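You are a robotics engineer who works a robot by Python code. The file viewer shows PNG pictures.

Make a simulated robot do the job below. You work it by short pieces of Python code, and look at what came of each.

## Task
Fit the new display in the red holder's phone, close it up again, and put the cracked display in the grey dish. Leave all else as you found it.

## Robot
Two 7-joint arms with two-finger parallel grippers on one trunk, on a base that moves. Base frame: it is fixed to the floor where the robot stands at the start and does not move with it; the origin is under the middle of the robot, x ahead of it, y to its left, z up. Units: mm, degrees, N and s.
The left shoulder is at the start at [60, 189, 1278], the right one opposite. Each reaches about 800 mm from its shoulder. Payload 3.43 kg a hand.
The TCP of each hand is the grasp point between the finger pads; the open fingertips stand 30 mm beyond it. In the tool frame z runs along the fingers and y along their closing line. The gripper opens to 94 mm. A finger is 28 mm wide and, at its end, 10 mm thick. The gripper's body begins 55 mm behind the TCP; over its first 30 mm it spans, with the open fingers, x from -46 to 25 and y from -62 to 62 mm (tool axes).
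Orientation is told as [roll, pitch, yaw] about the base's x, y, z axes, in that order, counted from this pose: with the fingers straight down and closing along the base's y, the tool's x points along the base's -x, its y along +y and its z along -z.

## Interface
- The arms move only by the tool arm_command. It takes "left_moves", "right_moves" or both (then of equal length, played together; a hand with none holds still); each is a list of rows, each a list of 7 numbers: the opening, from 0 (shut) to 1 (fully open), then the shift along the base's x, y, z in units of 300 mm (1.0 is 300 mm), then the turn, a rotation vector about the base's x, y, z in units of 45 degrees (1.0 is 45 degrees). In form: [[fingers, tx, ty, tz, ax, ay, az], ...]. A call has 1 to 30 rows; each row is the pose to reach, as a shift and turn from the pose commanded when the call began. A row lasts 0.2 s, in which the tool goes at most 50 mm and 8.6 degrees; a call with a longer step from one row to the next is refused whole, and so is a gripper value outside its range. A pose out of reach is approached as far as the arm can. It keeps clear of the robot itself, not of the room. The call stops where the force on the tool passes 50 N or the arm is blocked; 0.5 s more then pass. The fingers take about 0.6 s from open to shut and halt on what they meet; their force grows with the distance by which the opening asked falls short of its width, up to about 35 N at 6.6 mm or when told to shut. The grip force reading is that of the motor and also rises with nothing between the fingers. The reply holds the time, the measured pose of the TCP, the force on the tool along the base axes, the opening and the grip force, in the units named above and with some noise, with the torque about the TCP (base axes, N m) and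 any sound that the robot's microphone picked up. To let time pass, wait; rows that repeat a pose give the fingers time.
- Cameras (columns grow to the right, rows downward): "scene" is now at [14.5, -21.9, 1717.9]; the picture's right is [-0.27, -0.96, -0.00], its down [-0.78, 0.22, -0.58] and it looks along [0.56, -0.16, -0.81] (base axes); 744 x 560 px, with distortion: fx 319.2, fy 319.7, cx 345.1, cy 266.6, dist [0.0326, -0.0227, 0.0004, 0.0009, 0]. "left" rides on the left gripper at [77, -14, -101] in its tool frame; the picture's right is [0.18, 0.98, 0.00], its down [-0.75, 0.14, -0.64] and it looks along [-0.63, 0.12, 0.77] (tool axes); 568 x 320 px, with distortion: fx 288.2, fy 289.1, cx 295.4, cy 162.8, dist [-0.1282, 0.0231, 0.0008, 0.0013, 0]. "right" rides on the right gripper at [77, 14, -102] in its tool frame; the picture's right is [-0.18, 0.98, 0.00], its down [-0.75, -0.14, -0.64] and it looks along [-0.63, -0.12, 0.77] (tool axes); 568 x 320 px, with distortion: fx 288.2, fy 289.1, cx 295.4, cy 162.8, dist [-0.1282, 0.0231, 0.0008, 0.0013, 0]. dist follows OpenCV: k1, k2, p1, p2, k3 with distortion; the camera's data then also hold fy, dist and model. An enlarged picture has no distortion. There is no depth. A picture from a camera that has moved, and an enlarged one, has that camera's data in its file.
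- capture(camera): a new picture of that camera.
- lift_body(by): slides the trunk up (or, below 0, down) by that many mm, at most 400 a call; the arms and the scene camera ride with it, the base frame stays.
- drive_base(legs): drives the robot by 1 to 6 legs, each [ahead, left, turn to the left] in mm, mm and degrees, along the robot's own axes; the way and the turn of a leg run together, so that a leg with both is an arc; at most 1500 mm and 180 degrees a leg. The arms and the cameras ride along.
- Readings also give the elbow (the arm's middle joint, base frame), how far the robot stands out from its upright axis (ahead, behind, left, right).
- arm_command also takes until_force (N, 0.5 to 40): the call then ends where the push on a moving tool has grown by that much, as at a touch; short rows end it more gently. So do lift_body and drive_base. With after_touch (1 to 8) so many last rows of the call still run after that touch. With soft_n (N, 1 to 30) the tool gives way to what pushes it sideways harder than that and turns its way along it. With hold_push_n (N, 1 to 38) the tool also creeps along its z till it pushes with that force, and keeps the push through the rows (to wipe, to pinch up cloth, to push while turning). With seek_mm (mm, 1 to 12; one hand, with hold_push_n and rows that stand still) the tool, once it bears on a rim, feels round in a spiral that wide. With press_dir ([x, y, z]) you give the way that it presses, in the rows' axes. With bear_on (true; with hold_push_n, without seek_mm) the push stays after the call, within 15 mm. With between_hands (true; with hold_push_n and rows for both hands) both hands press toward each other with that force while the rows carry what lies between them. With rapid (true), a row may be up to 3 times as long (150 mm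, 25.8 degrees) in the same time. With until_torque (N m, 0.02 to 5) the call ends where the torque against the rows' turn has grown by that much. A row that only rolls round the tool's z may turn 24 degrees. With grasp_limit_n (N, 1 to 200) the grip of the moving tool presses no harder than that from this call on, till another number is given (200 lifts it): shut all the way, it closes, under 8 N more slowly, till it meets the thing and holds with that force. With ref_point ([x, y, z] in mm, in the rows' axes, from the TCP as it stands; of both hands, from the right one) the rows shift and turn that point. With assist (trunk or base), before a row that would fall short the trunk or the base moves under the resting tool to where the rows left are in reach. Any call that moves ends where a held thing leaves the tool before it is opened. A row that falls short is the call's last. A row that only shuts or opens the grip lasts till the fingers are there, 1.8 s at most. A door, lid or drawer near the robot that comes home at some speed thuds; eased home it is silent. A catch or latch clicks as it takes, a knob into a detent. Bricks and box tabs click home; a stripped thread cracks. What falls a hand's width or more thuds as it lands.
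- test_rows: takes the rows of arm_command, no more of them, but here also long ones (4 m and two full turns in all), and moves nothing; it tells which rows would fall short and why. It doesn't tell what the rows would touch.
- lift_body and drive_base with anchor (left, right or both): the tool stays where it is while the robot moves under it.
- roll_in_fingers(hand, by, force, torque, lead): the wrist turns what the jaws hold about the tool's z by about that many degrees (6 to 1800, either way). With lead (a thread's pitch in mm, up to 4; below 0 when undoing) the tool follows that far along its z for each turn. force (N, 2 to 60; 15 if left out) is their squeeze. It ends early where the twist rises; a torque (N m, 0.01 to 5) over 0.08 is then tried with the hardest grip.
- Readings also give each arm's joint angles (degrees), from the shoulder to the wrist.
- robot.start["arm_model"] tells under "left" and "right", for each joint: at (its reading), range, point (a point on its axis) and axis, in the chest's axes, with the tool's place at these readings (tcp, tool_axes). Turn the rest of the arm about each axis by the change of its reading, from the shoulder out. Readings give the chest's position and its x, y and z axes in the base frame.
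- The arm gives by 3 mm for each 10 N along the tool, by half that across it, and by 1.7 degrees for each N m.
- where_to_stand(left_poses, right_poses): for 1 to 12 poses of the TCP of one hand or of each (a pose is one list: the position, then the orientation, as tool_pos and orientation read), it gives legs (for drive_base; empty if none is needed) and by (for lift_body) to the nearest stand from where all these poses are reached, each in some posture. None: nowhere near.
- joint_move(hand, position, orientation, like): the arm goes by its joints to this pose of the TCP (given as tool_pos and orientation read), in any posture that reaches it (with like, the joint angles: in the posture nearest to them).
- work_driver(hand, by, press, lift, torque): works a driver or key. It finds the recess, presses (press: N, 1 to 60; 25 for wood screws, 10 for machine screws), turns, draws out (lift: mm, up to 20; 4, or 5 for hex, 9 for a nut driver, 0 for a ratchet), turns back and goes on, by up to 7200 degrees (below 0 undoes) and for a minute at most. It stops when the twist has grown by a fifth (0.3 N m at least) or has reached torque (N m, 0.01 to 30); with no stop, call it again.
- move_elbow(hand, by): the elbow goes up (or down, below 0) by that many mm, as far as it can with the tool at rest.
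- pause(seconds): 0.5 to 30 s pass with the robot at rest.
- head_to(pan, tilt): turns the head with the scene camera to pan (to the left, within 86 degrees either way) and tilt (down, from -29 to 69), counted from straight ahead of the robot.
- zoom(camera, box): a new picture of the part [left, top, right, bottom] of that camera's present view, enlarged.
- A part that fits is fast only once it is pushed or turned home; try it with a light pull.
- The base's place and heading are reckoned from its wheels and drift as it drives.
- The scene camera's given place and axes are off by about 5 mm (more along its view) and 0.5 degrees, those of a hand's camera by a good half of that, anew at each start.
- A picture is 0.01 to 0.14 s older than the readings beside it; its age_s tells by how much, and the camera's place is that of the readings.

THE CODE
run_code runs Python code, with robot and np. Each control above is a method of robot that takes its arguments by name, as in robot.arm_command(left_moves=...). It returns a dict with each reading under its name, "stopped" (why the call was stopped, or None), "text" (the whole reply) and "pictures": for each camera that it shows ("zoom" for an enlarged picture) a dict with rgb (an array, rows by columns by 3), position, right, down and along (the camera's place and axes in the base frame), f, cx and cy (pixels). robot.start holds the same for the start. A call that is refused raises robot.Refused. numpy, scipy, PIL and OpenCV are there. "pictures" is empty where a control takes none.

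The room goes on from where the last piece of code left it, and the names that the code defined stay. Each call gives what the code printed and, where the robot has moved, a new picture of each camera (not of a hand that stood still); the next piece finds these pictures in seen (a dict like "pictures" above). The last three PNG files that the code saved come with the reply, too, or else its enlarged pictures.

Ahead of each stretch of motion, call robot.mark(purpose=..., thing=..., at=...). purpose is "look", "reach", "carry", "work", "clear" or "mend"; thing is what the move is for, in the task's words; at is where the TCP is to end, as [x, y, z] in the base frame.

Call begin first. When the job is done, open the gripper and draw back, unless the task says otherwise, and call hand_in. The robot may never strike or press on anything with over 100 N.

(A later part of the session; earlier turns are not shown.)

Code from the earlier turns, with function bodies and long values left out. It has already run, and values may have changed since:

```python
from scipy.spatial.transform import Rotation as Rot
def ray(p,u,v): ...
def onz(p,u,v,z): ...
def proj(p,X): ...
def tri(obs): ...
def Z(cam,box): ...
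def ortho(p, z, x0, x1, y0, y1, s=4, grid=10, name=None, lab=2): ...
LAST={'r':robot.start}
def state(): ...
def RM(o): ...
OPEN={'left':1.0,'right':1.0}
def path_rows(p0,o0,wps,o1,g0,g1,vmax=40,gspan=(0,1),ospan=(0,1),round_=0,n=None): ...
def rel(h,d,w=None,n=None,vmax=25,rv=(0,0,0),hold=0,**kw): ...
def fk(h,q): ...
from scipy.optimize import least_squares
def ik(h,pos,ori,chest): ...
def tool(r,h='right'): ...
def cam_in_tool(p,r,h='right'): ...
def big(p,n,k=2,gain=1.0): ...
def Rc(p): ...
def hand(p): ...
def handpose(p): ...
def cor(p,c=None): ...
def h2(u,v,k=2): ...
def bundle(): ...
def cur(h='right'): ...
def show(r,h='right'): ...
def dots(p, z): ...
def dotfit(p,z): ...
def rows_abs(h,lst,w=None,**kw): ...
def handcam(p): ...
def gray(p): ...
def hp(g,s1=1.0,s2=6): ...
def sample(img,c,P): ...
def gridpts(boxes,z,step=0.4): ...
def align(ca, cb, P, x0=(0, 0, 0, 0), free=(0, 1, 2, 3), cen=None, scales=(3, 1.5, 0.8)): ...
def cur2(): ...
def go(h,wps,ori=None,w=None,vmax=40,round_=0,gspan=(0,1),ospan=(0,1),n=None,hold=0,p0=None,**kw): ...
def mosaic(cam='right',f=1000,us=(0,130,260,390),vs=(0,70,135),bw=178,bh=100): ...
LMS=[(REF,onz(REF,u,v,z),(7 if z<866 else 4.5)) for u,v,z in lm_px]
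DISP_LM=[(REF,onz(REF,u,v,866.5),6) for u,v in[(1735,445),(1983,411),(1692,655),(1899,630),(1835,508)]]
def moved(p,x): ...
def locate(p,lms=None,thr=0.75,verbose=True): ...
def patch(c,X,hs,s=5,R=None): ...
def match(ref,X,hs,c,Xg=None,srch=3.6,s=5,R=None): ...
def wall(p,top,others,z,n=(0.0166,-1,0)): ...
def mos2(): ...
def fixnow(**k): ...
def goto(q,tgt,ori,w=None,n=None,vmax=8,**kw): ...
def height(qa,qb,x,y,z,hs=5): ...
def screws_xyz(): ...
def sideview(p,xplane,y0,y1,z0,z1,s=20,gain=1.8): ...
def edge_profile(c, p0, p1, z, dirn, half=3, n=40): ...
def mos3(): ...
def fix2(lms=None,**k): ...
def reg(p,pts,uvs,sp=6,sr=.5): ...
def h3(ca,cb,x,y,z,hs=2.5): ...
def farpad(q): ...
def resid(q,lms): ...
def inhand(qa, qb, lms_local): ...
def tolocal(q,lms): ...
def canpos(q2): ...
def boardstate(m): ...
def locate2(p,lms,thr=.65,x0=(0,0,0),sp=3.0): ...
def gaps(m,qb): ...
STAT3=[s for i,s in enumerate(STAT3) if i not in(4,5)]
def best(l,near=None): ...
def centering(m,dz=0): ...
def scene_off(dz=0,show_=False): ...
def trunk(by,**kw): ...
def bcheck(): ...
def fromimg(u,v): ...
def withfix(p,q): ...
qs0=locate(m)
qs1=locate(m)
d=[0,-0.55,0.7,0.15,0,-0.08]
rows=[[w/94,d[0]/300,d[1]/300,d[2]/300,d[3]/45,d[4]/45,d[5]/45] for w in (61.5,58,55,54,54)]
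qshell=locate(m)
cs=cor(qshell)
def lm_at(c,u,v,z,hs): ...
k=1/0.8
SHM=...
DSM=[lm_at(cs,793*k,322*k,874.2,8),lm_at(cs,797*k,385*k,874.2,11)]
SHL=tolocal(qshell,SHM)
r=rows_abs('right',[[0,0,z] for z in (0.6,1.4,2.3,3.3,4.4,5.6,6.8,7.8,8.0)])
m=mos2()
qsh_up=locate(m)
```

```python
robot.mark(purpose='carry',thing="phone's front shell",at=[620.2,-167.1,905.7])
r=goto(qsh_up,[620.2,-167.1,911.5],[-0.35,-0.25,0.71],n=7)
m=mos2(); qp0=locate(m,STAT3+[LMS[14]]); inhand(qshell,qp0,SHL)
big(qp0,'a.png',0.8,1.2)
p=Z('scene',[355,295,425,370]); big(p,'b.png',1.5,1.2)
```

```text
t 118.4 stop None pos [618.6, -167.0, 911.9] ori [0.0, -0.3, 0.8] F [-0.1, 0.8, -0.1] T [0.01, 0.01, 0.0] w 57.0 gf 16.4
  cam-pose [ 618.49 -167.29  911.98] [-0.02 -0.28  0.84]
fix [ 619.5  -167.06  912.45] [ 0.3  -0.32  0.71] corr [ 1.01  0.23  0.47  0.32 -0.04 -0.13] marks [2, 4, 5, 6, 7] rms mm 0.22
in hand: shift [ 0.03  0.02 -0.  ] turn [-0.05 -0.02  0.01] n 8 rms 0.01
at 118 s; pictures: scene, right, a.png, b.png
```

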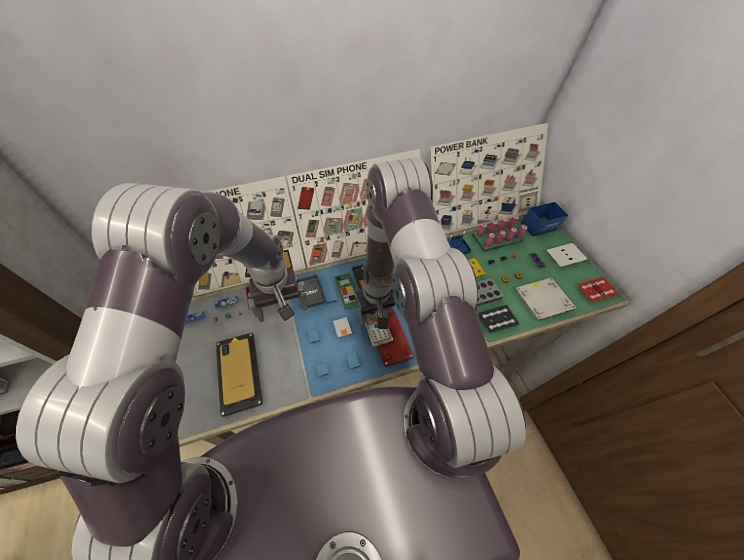

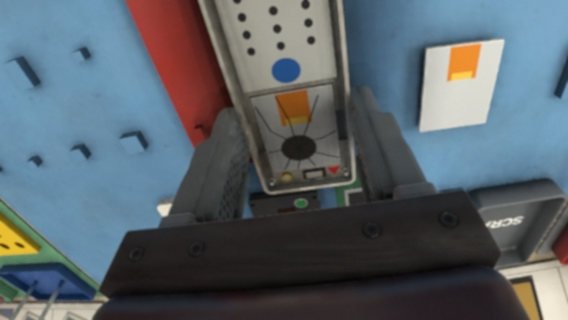

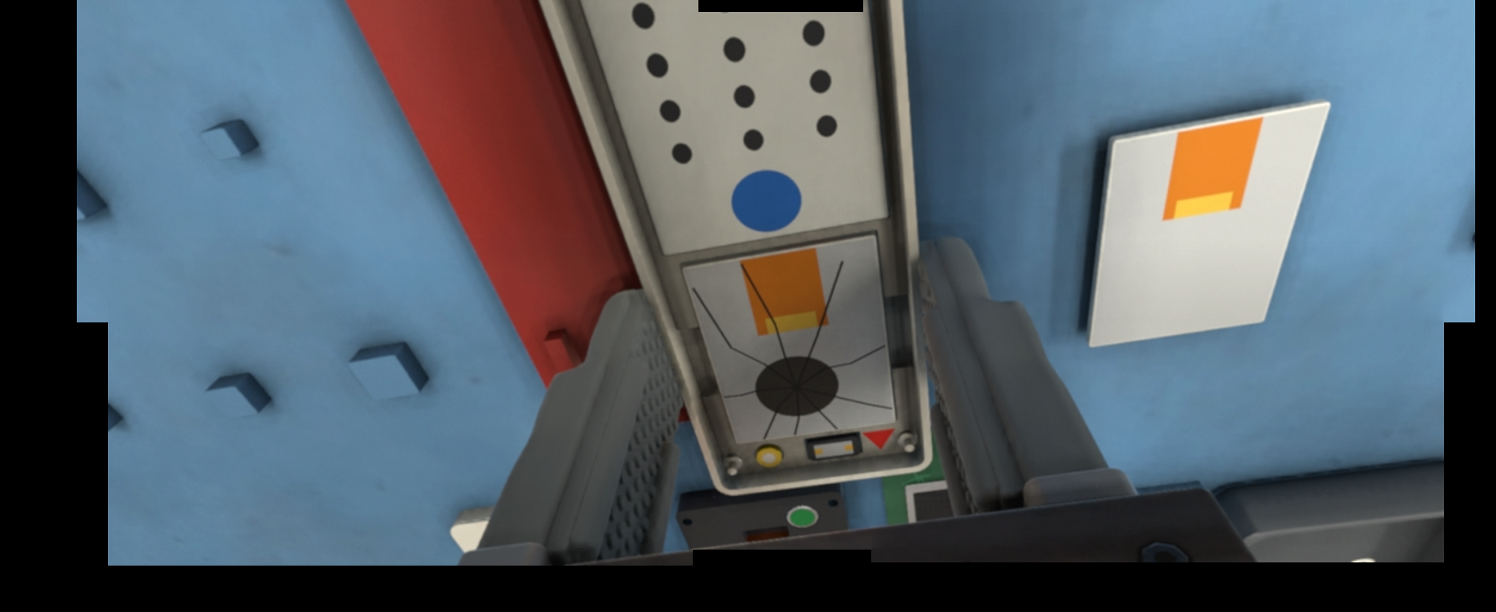

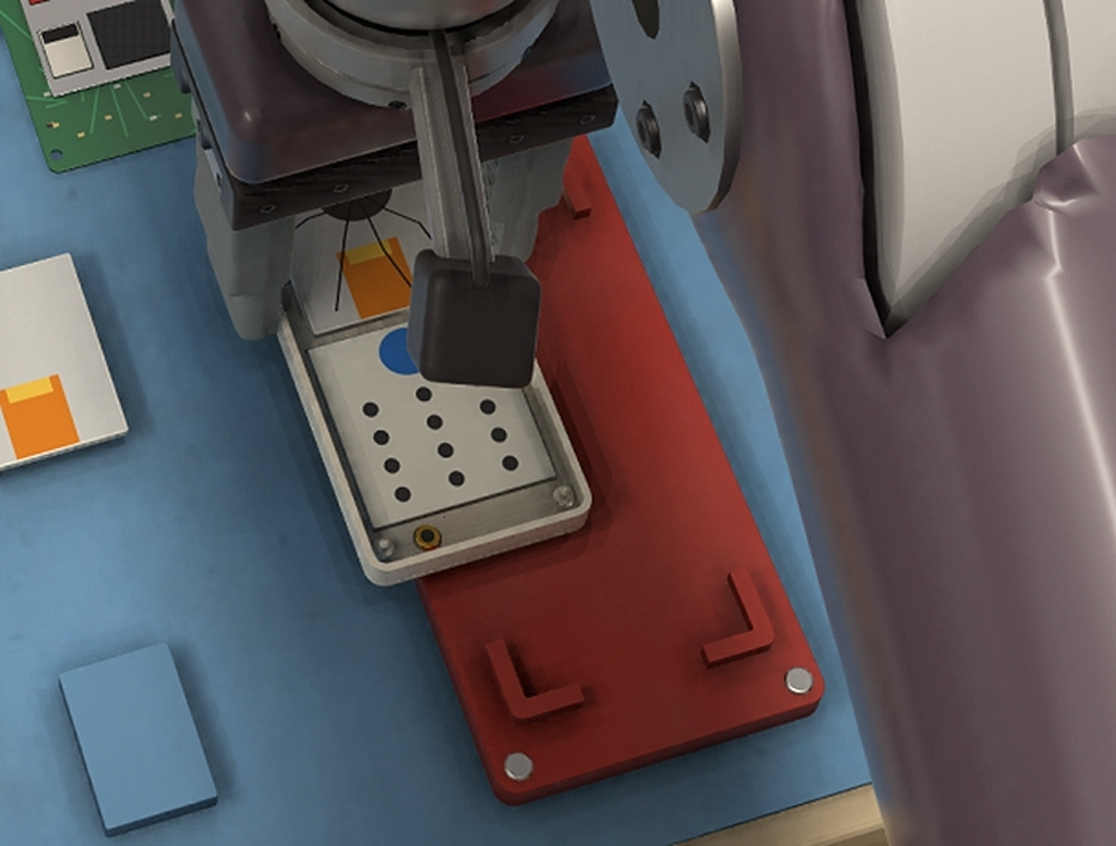

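```python
robot.mark(purpose='work',thing="cracked display (push it up through the shell's window)",at=[621.3,-167.1,905.7])
zs=[-1.2,-2.6,-3.7,-4.4,-5.0,-5.5,-6.0,-6.4,-6.8]
us=[0.35,0.75,1,1,1,1,1,1,1]
r=rows_abs('right',[[1.8*u,0,z,-0.35*u,0,0] for z,u in zip(zs,us)],until_force=5)
m=mos2(); qp1=locate(m,STAT3); inhand(qshell,qp1,SHL)
DSL=tolocal(qshell,DSM)
ca,cb=handcam(qshell),handcam(qp1)
for X,hs in DSL:
    uv,s=match(ca,X,hs,cb); print(uv-proj(cb,X),s)
big(qp1,'a.png',0.8,1.2)
p=Z('right',[235,65,365,200]); big(p,'b.png',2,1.2)
```

```text
t 120.4 stop None pos [620.7, -167.5, 906.7] ori [-0.3, -0.4, 0.9] F [0.9, 0.5, 3.6] T [-0.07, 0.25, 0.04] w 57.0 gf 16.8
  cam-pose [ 620.47 -166.6   906.5 ] [-0.23 -0.47  0.96]
fix [ 620.42 -167.61  906.81] [-0.04 -0.51  0.74] corr [-0.05 -1.02  0.31  0.19 -0.04 -0.22] marks [2, 4, 5, 6, 7] rms mm 0.21
in hand: shift [0.02 0.02 0.  ] turn [ 0.02 -0.01  0.01] n 5 rms 0.00
[[ 5.11 15.68]] 0.9351695
Traceback (most recent call last):
  File "code116", line 9, in <module>
    uv,s=match(ca,X,hs,cb); print(uv-proj(cb,X),s)
                                  ~~^~~~~~~~~~~
TypeError: unsupported operand type(s) for -: 'NoneType' and 'float'
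at 120 s; pictures: scene, right, 807_zoom.png, 808_zoom.png, 809_zoom.png
```

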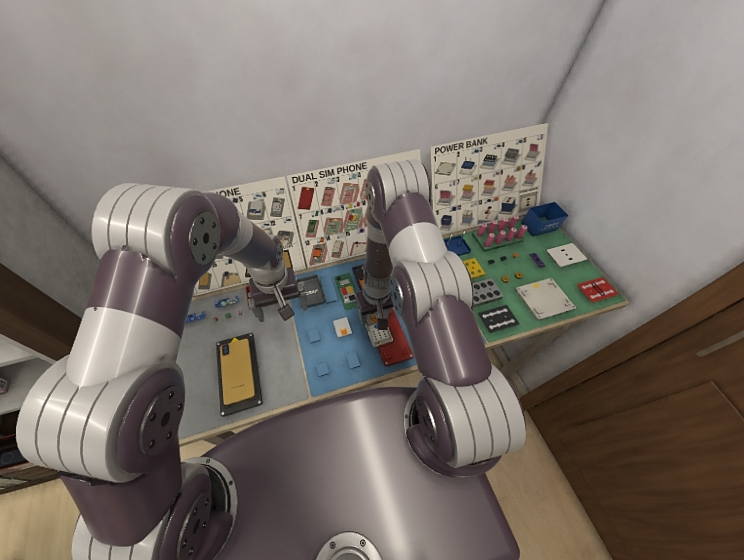

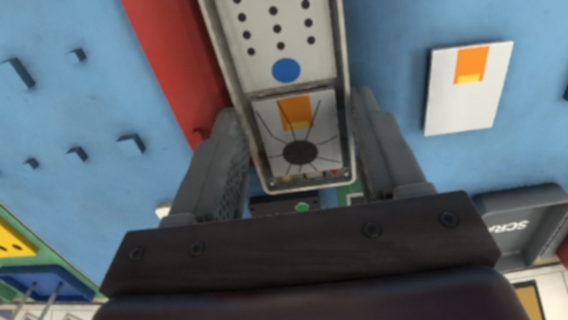

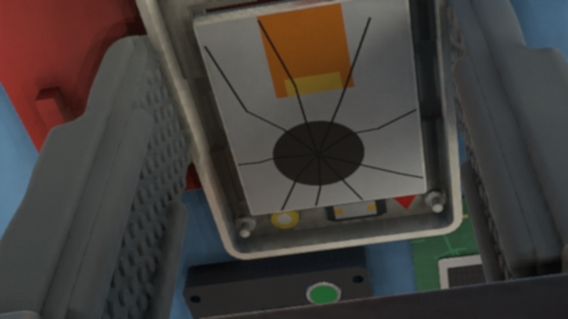

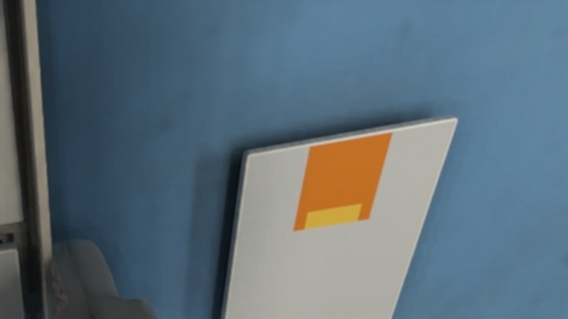

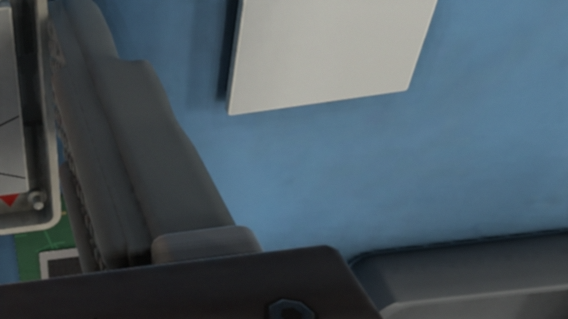

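```python
big(qp1,'a.png',0.8,1.2)
p=Z('right',[240,80,360,195]); big(p,'b.png',2.5,1.3)
p2=Z('scene',[360,305,405,350]); big(p2,'c.png',1.5,1.2)
print(p['rgb'].shape)
```

```text
(319, 568, 3)
at 120 s; pictures: a.png, b.png, c.png
```

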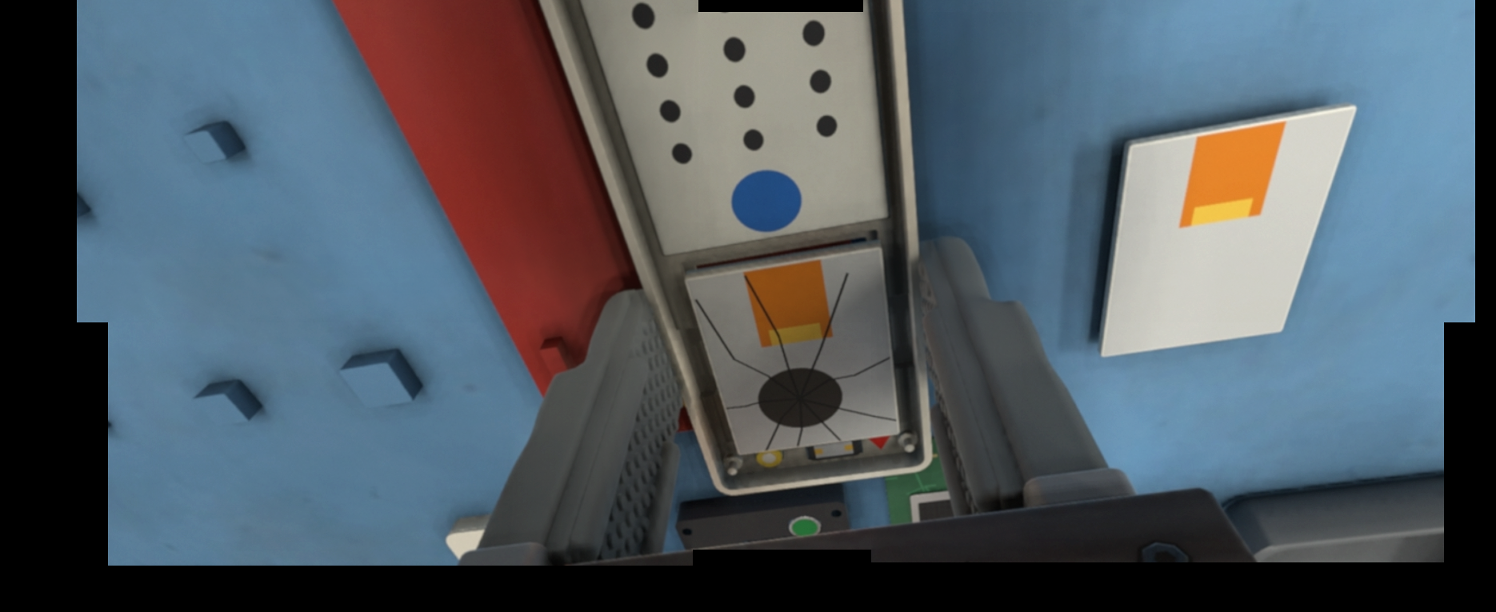

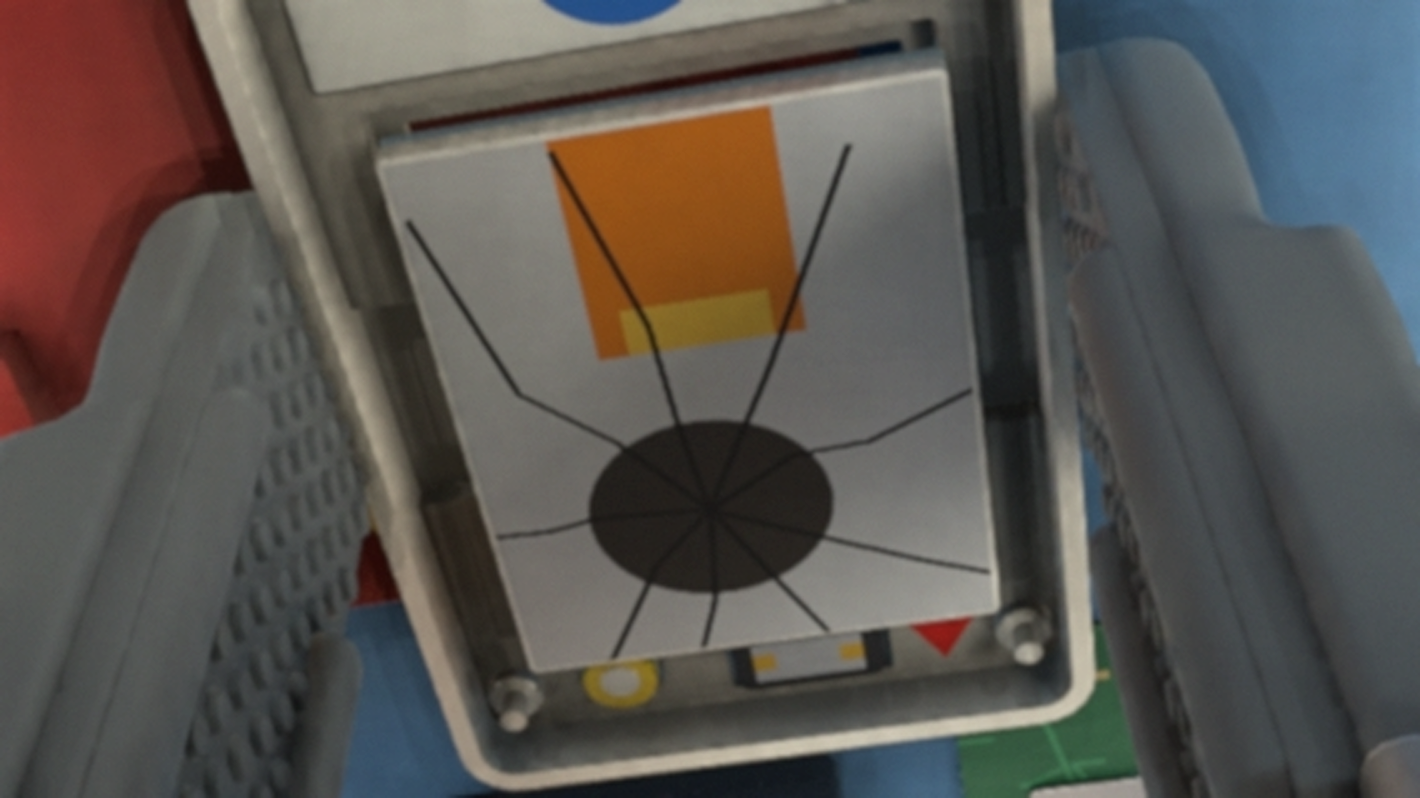

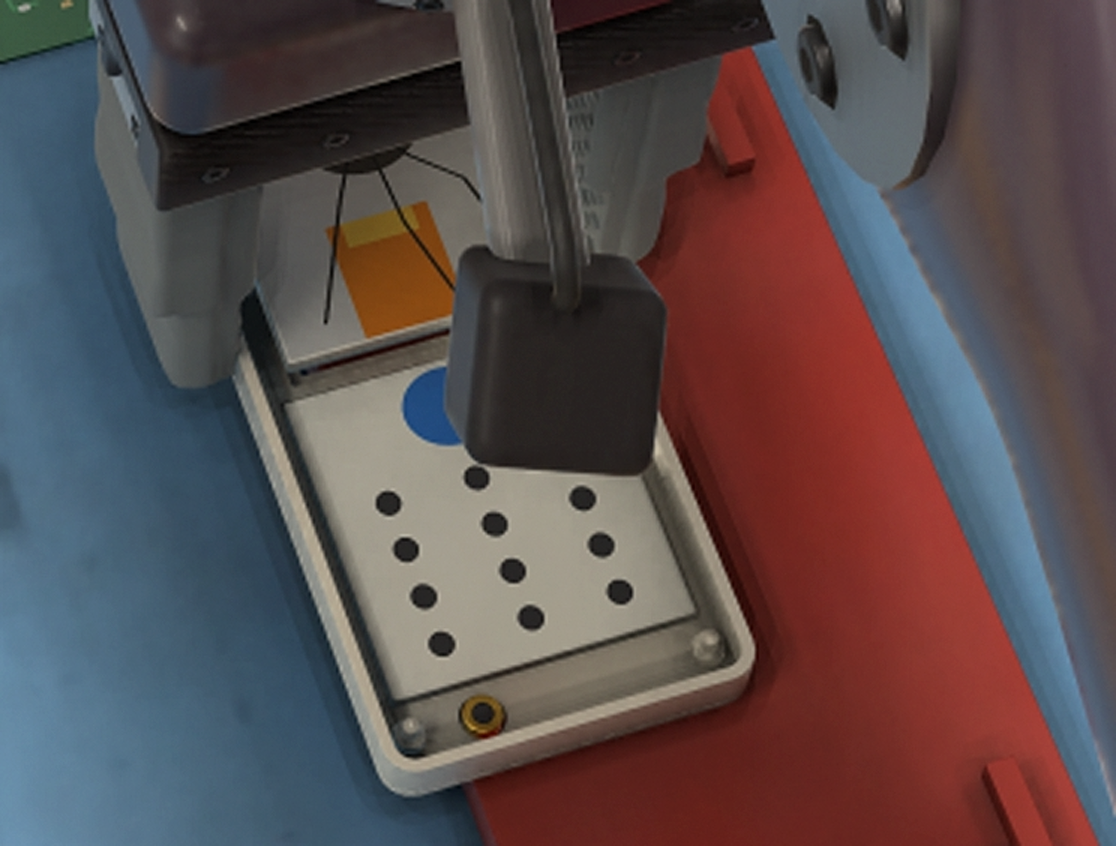

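```python
k=1/0.8
# features on the cracked display, picked in qshell (seat view)
fe=[(746,322,3),(826,324,3),(745,258,3),(812,255,3),(731,347,3),(853,362,3),(797,385,5),(694,292,3),(842,264,3),(735,397,3),(884,407,3),(770,430,3),(833,424,3)]
DF=[lm_at(cs,u*k,v*k,874.2,hs) for u,v,hs in fe]
DFL=tolocal(qshell,DF)
def part_in_hand(qa,qb,L,guess=(0,0,0),srch=2.5,thr=.7,tiltsig=3.0,verbose=True):
    ca,cb=handcam(qa),handcam(qb);x=np.r_[np.array(guess,float),0,0,0];cen=np.mean([X for X,_ in L],0)
    T=lambda x,XX:Rot.from_rotvec(x[3:],degrees=True).apply(XX-cen)+cen+x[:3]
    for it in range(3):
        ob=[]
        for X,hs in L:
            uv,s=match(ca,X,hs,cb,Xg=T(x,X),srch=srch if it==0 else 1.2)
            if s>thr: ob.append((X,uv))
        XX=np.array([o[0] for o in ob]);UV=np.array([o[1] for o in ob])
        f=lambda x:np.r_[((proj(cb,T(x,XX))-UV)/cb['f']*160/.05).ravel(),x[3:5]/tiltsig]
        s=least_squares(f,x+1e-3,loss='soft_l1');x=s.x
    if verbose: print('shift',x[:3],'turn',x[3:],'n',len(ob),'rms %.3f'%(0.05*np.sqrt(np.mean(s.fun[:-2]**2))))
    return x
x=part_in_hand(qshell,qp1,DFL,(0,0,4))
p=Z('right',[245,85,300,116]); big(p,'a.png',2.5,1.5)
p=Z('right',[290,78,345,109]); big(p,'b.png',2.5,1.5)
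p=Z('scene',[368,320,383,333]); big(p,'c.png',1.5,1.5)
```

```text
shift [1.03 0.62 3.54] turn [ 0.3   0.32 -0.15] n 12 rms 0.204
at 120 s; pictures: a.png, b.png, c.png
```

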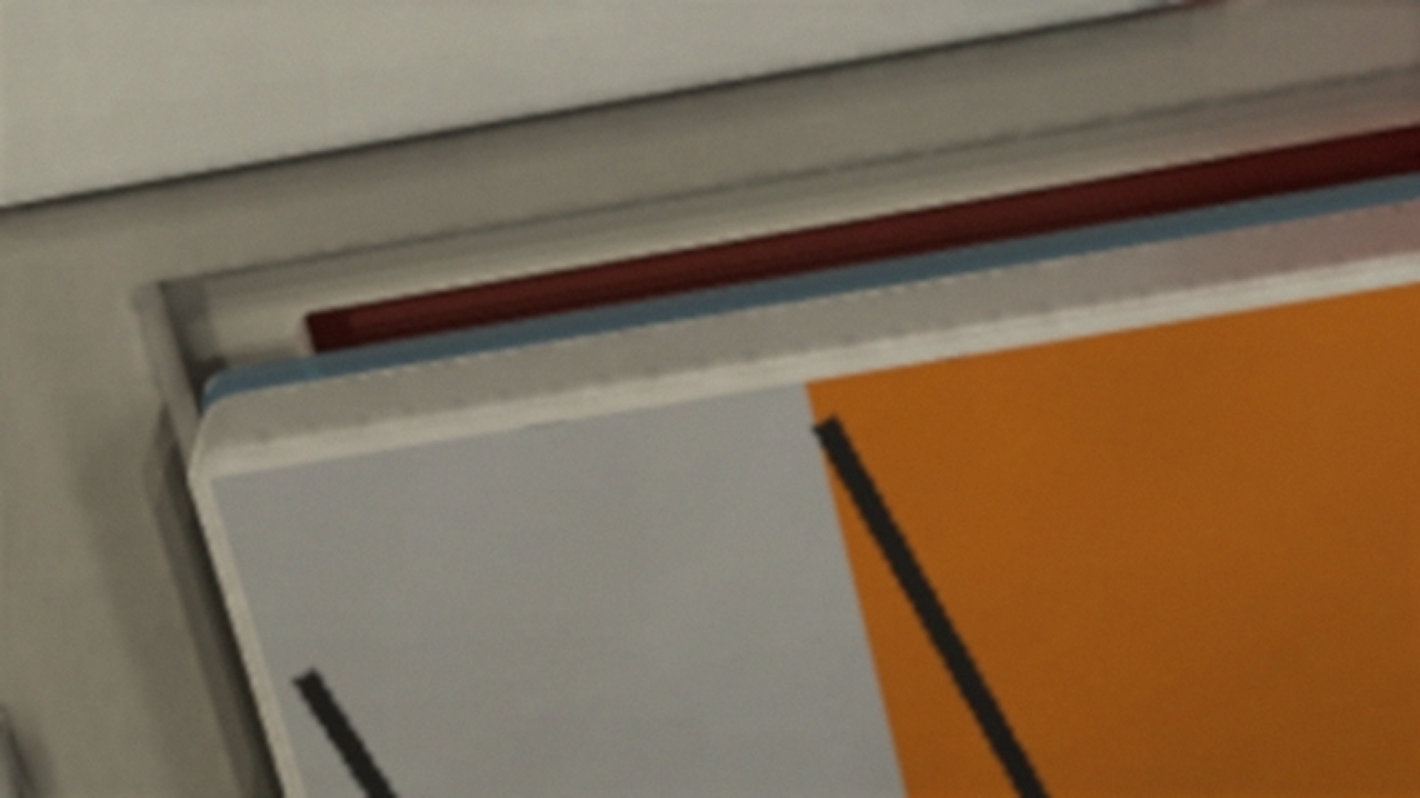

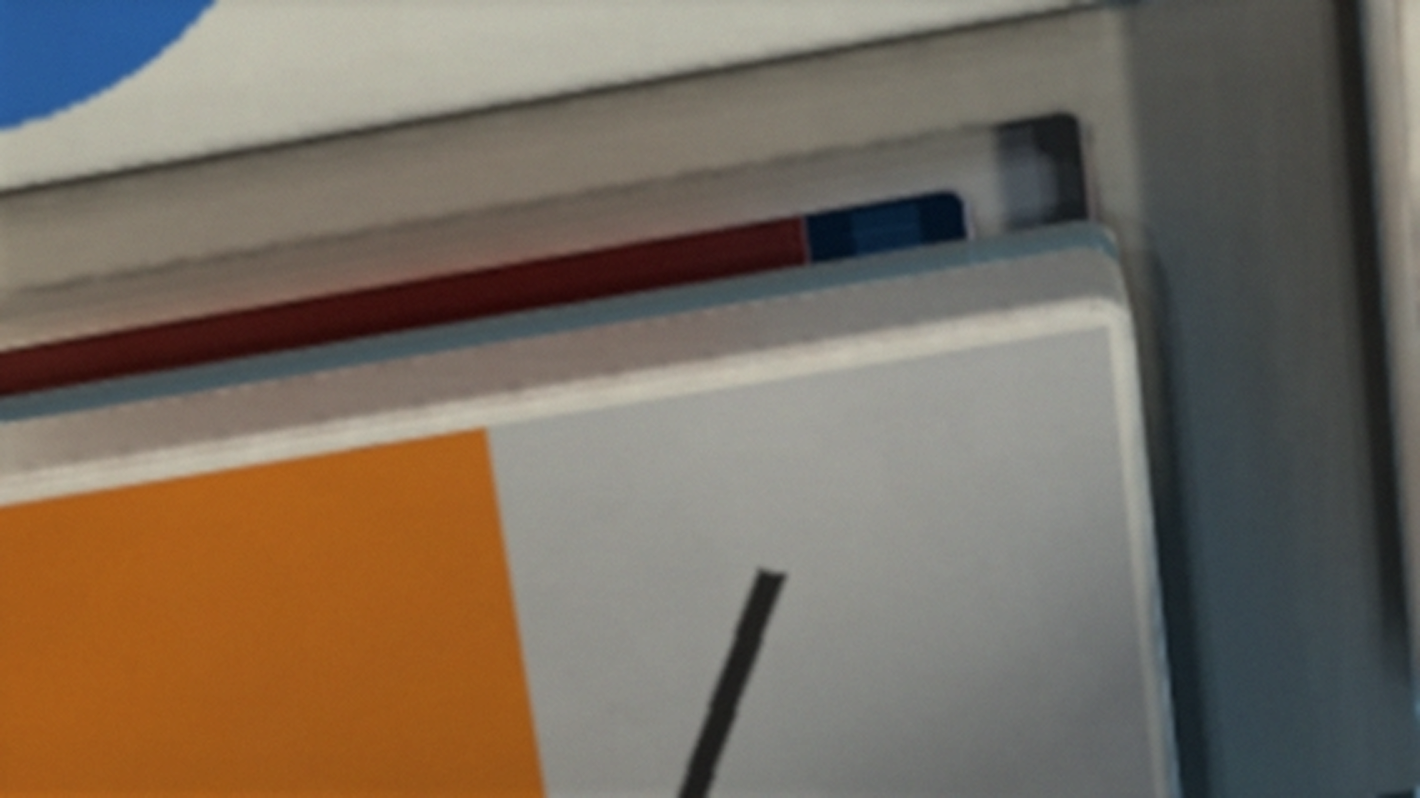

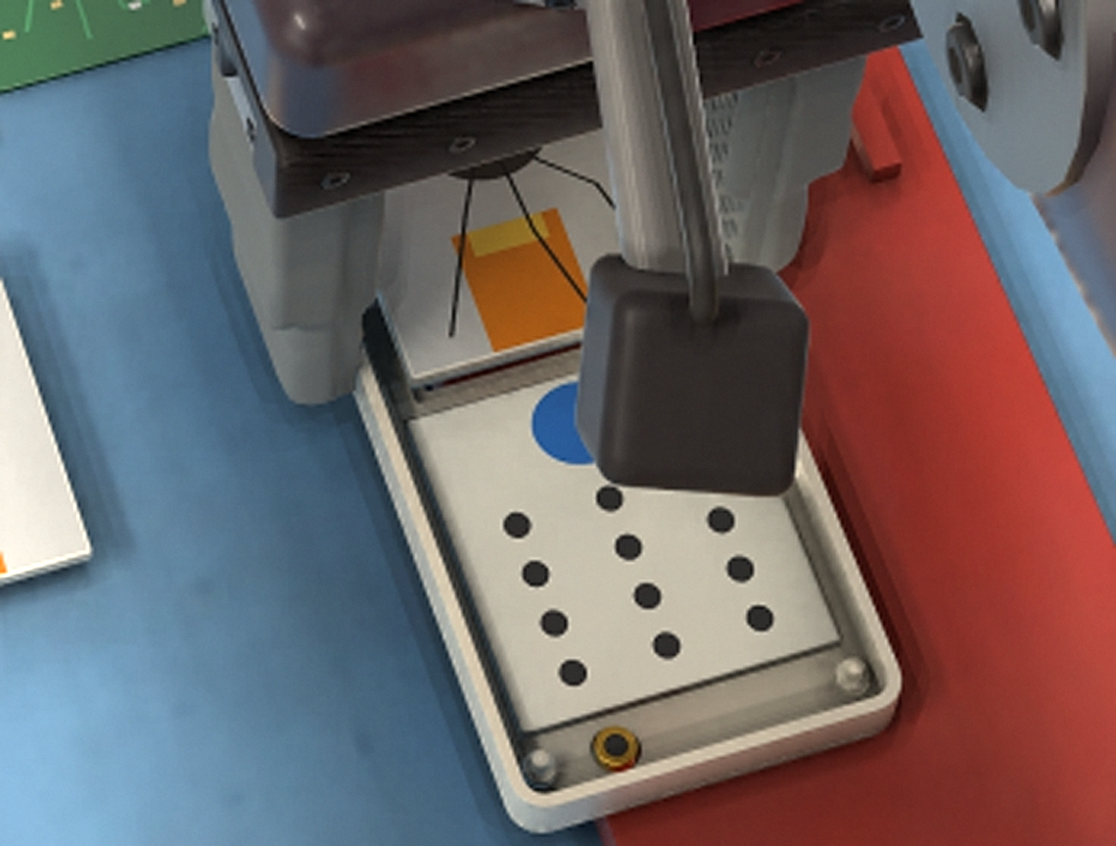

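```python
ca,cb=handcam(qshell),handcam(qp1)
for X,hs in DFL:
    out=[]
    for dz in (4.5,):
        Xg=X+np.array([0,0,dz]);uv,s=match(ca,X,hs,cb,Xg=Xg,srch=2.0)
        if uv is not None:
            P=np.array(onz(cb,uv[0],uv[1],Xg[2]));out.append((np.round(P-Xg,2)[:2].tolist(),round(float(s),2)))
    print(np.round(X,1),out)
ortho(ca,-31.45,-25,55,-35,35,s=12,grid=5,name='a.png')
ortho(cb,-31.45+4.5,-25,55,-35,35,s=12,grid=5,name='b.png');print(ca['position'])
```

```text
[ -0.8 -10.4 -31.5] [([0.33, 0.82], 1.0)]
[  3.    7.4 -31.4] [([0.56, 0.63], 0.99)]
[-16.4  -7.1 -31.4] [([-0.74, 0.76], 0.53)]
[-14.5   6.9 -31.4] [([0.51, 0.74], 0.76)]
[  5.2 -15.3 -31.6] [([0.26, 0.8], 0.98)]
[ 14.6  12.2 -31.5] [([0.42, 0.5], 0.99)]
[ 19.   -2.1 -31.6] [([0.25, 0.68], 0.91)]
[-10.4 -19.9 -31.5] [([0.22, 0.83], 0.82)]
[-11.3  12.9 -31.3] [([0.76, 0.59], 0.99)]
[ 20.  -17.8 -31.7] [([0.18, 1.22], 0.96)]
[ 29.9  18.2 -31.5] [([0.28, 0.61], 0.93)]
[ 32.3 -11.4 -31.7] [([-0.05, 0.77], 0.97)]
[ 33.2   4.9 -31.6] [([-0.93, -0.02], 0.75)]
[-80.95  12.72 100.59]
at 120 s; pictures: a.png, b.png
```

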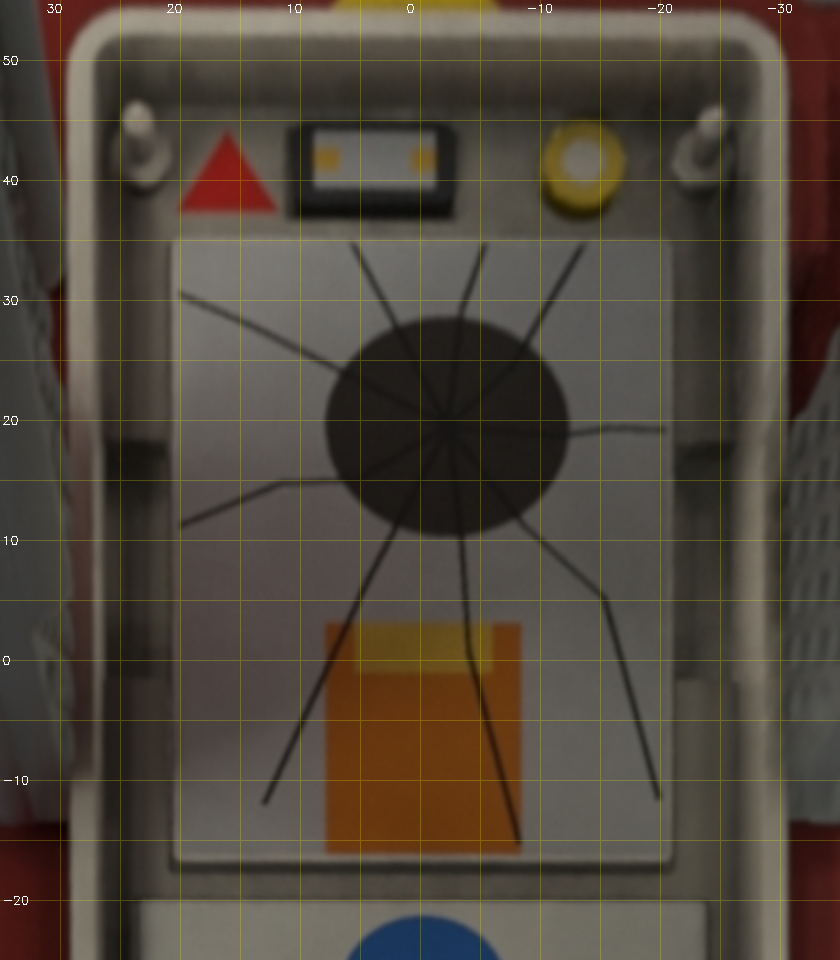

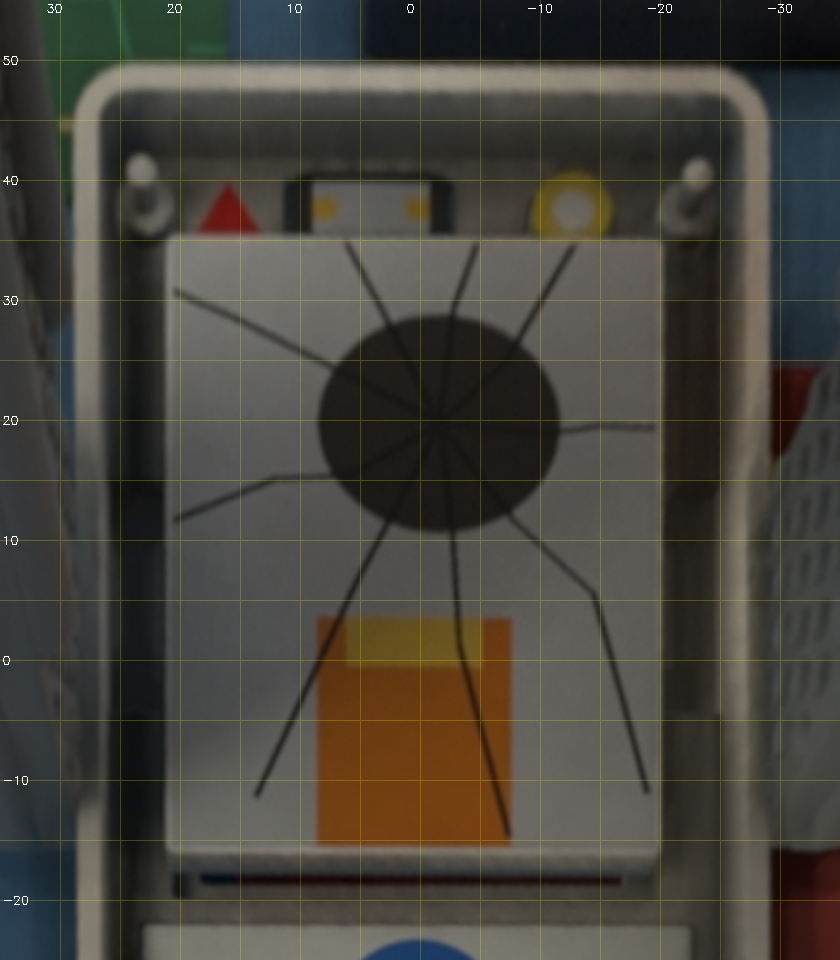

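```python
r=rows_abs('right',[[1.0,0.25,0.1,-0.1,0.12,0],[2.0,0.5,0.1,-0.2,0.25,0],[2.5,0.6,0.0,-0.2,0.3,0]])
m=mos2(); qp2=locate(m,STAT3); inhand(qshell,qp2,SHL)
DFL2=[DFL[i] for i in (0,1,4,5,6,8,10,11)]
x=part_in_hand(qshell,qp2,DFL2,(-1,0,3.7))
cb=handcam(qp2)
ortho(cb,-31.45+x[2],-25,55,-35,35,s=12,grid=5,name='b.png');
```

```text
t 121.3 stop None pos [620.2, -167.1, 906.5] ori [-0.4, -0.4, 0.9] F [0.6, -0.5, 4.1] T [-0.09, 0.2, 0.01] w 57.0 gf 17.0
  cam-pose [ 620.05 -166.17  906.3 ] [-0.28 -0.46  0.97]
fix [ 619.92 -167.16  906.62] [-0.11 -0.49  0.73] corr [-0.13 -0.99  0.33  0.18 -0.03 -0.24] marks [2, 4, 5, 6, 7] rms mm 0.21
in hand: shift [ 0.13 -0.03  0.01] turn [0.11 0.11 0.07] n 5 rms 0.00
Traceback (most recent call last):
  File "code120", line 4, in <module>
    x=part_in_hand(qshell,qp2,DFL2,(-1,0,3.7))
  File "code118", line 16, in part_in_hand
    s=least_squares(f,x+1e-3,loss='soft_l1');x=s.x
  File "code118", line 15, in <lambda>
    f=lambda x:np.r_[((proj(cb,T(x,XX))-UV)/cb['f']*160/.05).ravel(),x[3:5]/tiltsig]
                               ~^^^^^^
  File "code118", line 8, in <lambda>
    T=lambda x,XX:Rot.from_rotvec(x[3:],degrees=True).apply(XX-cen)+cen+x[:3]
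                                                            ~~^~~~
ValueError: operands could not be broadcast together with shapes (0,) (3,)
at 121 s; pictures: scene, 821_zoom.png, 822_zoom.png, 823_zoom.png
```

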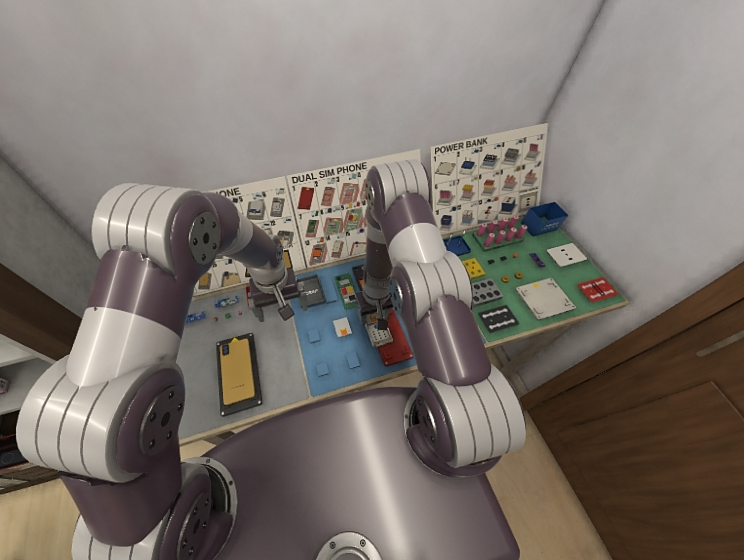

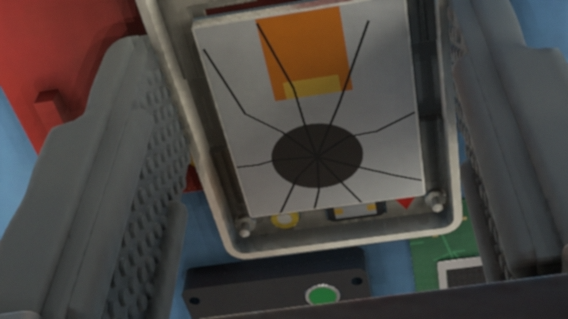

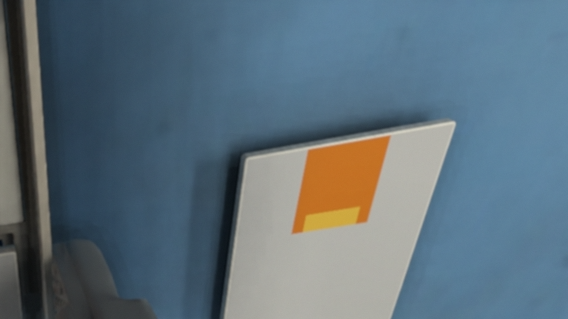

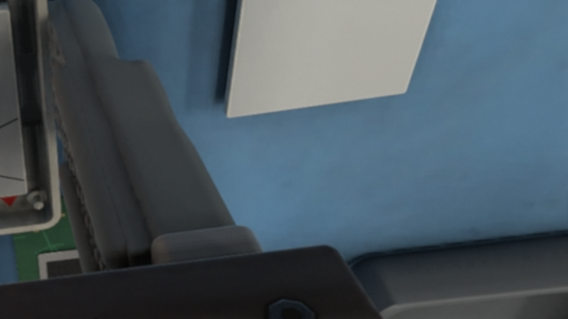

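```python
x=part_in_hand(qshell,qp2,DFL2,(1.5,0.3,3.7))
x1=part_in_hand(qshell,qp1,DFL2,(1.0,0.6,3.6))
print(LAST['r']['text'])
r=state();print(r['right_tool_pos'],r['right_force'],r['right_torque'],r['right_joint angles'],r['chest position'])
cb=handcam(qp2)
ortho(cb,-31.45+x[2],-25,55,-35,35,s=12,grid=5,name='b.png')
```

```text
shift [1.48 0.23 3.82] turn [ 0.31  0.12 -0.15] n 8 rms 0.036
shift [1.21 0.58 3.32] turn [ 0.42  0.22 -0.17] n 8 rms 0.051
time: 121.3
left_tool_pos: [628.5, 68.9, 1058.4]
left_orientation: [0.1, 0.1, 0.0]
left_force: [-0.4, 0.0, 0.2]
left_torque: [0.0, 0.0, 0.03]
left_grip_width: 93.8
left_gripper_force: 0.1
left_joint angles: [-24.5, 29.4, 26.9, 95.9, -0.1, 27.8, 24.6]
left_elbow: [485.5, 134.8, 1489.7]
right_tool_pos: [620.2, -167.1, 906.5]
right_orientation: [-0.4, -0.4, 0.9]
right_force: [0.6, -0.5, 4.1]
right_torque: [-0.09, 0.2, 0.01]
right_grip_width: 57.0
right_gripper_force: 17.0
right_joint angles: [3.1, 71.7, -9.0, 117.8, 20.1, -1.1, -23.9]
right_elbow: [581.3, -160.7, 1383.3]
right joints allow a turn about the tool's z of: [340.0, -170.0]
trunk travel left (down, up): [-863.0, 127.0]
robot x, y, heading: [215.6, 40.0, 0.2]
stands out: [466.0, 257.0, 275.0, 258.0]
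chest position: [217.6, 39.2, 1290.3]
chest axes: [[1.0, 0.0026, -0.0017], [-0.0026, 1.0, 0.0005], [0.0017, -0.0005, 1.0]]
head pan, tilt: [-15.7, 54.4]
[620.2, -167.1, 906.5] [0.6, -0.5, 4.1] [-0.09, 0.2, 0.01] [3.1, 71.7, -9.0, 117.8, 20.1, -1.1, -23.9] [217.6, 39.2, 1290.3]
at 121 s; pictures: b.png
```

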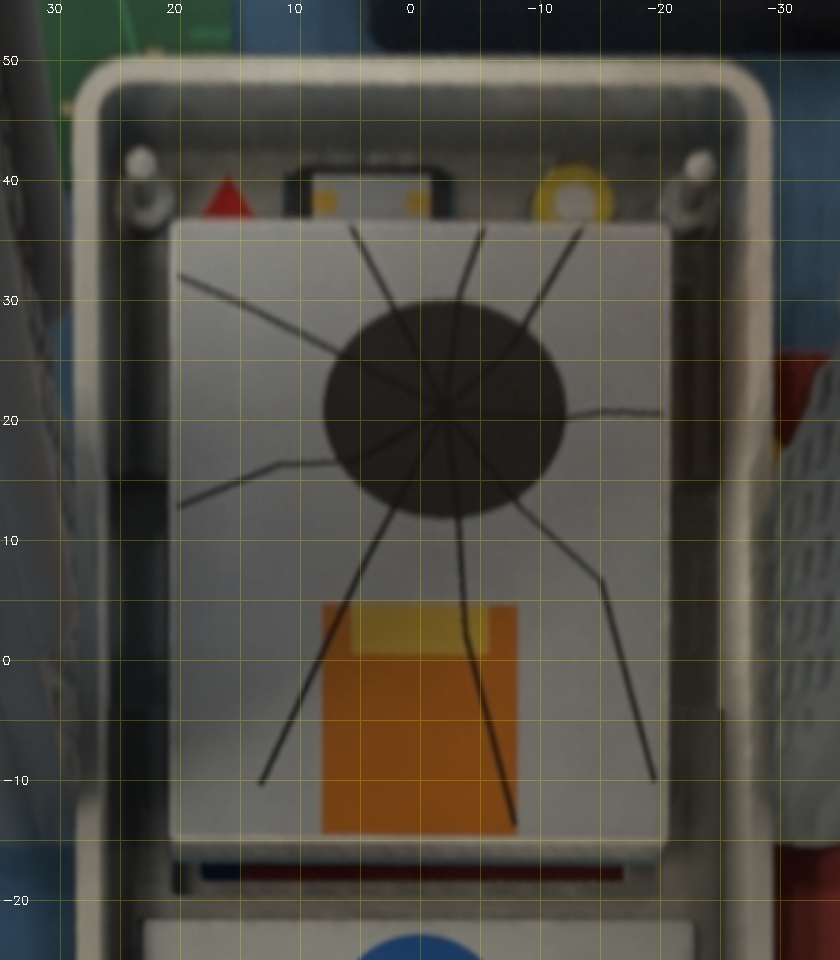

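```python
r=rows_abs('right',[[0.1,0,0.7],[0.3,0,1.3],[0.5,0,1.3]])
m=mos2(); qp3=locate(m,STAT3); inhand(qshell,qp3,SHL)
for g in ((-1.5,0,3.5),(0,0,3.5),(1.5,0,3.5)):
    try: x=part_in_hand(qshell,qp3,DFL2,g)
    except Exception as e: print(g,'fail')
print(r['right_joint angles'],r['chest position'])
cb=handcam(qp3)
ortho(cb,-31.45+3.6,-25,55,-35,35,s=12,grid=5,name='b.png');
```

```text
t 122.1 stop None pos [620.5, -166.5, 905.9] ori [-0.3, -0.5, 0.7] F [-0.5, -0.1, -0.2] T [0.03, 0.06, 0.0] w 57.0 gf 17.1
  cam-pose [ 621.75 -166.53  906.18] [-0.24 -0.53  0.87]
fix [ 621.61 -166.74  906.85] [-0.18 -0.57  0.84] corr [-0.15 -0.21  0.67  0.06 -0.04 -0.03] marks [4, 5, 6, 7] rms mm 0.23
in hand: shift [ 0.14 -0.02  0.06] turn [0.06 0.07 0.08] n 5 rms 0.00
shift [ 0.19 -0.08  3.53] turn [ 0.34  0.3  -0.07] n 8 rms 0.029
shift [ 0.16 -0.05  3.56] turn [ 0.3   0.27 -0.11] n 8 rms 0.030
shift [ 0.19 -0.08  3.53] turn [ 0.34  0.3  -0.07] n 8 rms 0.029
[3.0, 71.8, -9.3, 117.7, 20.7, -0.9, -24.4] [217.7, 39.2, 1290.3]
at 122 s; pictures: scene, b.png
```

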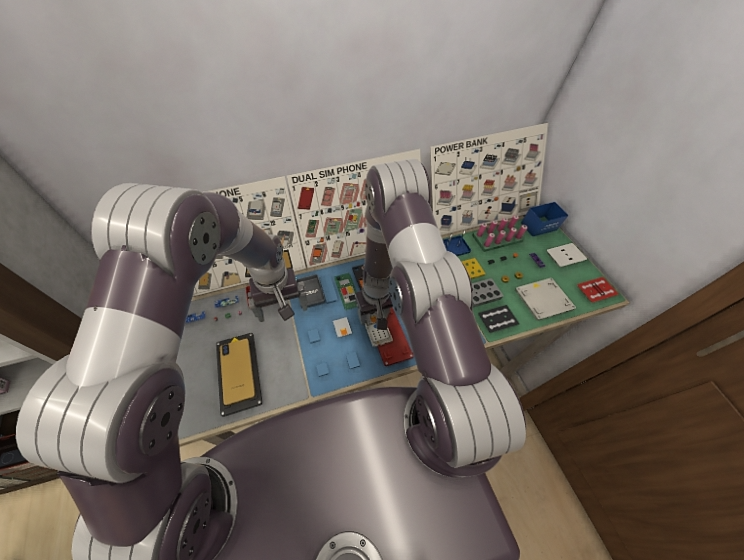

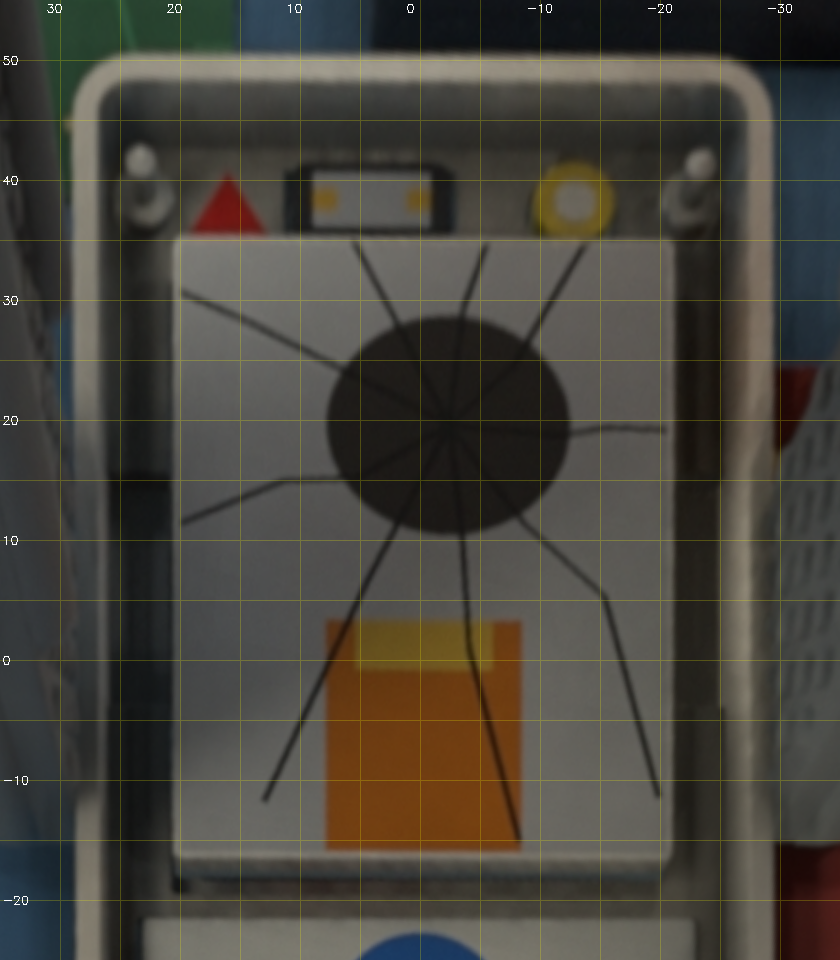

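```python
r=rows_abs('right',[[0.7,0,0.05,0,0.15,0],[1.4,0,0.0,0,0.3,0],[1.5,0,-0.15,0,0.32,0]])
m=mos2(); qp4=locate(m,STAT3); inhand(qshell,qp4,SHL)
for g in ((-1.5,0,3.7),):
    try: x=part_in_hand(qshell,qp4,DFL2,g)
    except Exception as e: print(g,'fail')
cb=handcam(qp4)
ortho(cb,-31.45+3.7,-25,55,-35,35,s=12,grid=5,name='b.png');big(qp4,'a.png',0.8,1.2)
```

```text
t 123.3 stop None pos [623.6, -166.8, 907.0] ori [-0.3, -0.7, 0.8] F [-0.2, -0.2, 0.2] T [0.03, -0.01, 0.02] w 57.0 gf 16.4
  cam-pose [ 623.5  -166.96  906.12] [-0.26 -0.63  0.8 ]
fix [ 623.74 -166.68  907.63] [-0.19 -0.67  0.78] corr [ 0.23  0.28  1.52  0.06 -0.04 -0.02] marks [4, 5, 6, 7] rms mm 0.24
in hand: shift [ 0.15 -0.04 -0.05] turn [-0.1   0.19  0.06] n 8 rms 0.01
shift [-2.38 -0.26  3.32] turn [ 0.24  0.62 -0.02] n 8 rms 0.089
at 123 s; pictures: scene, b.png, a.png
```

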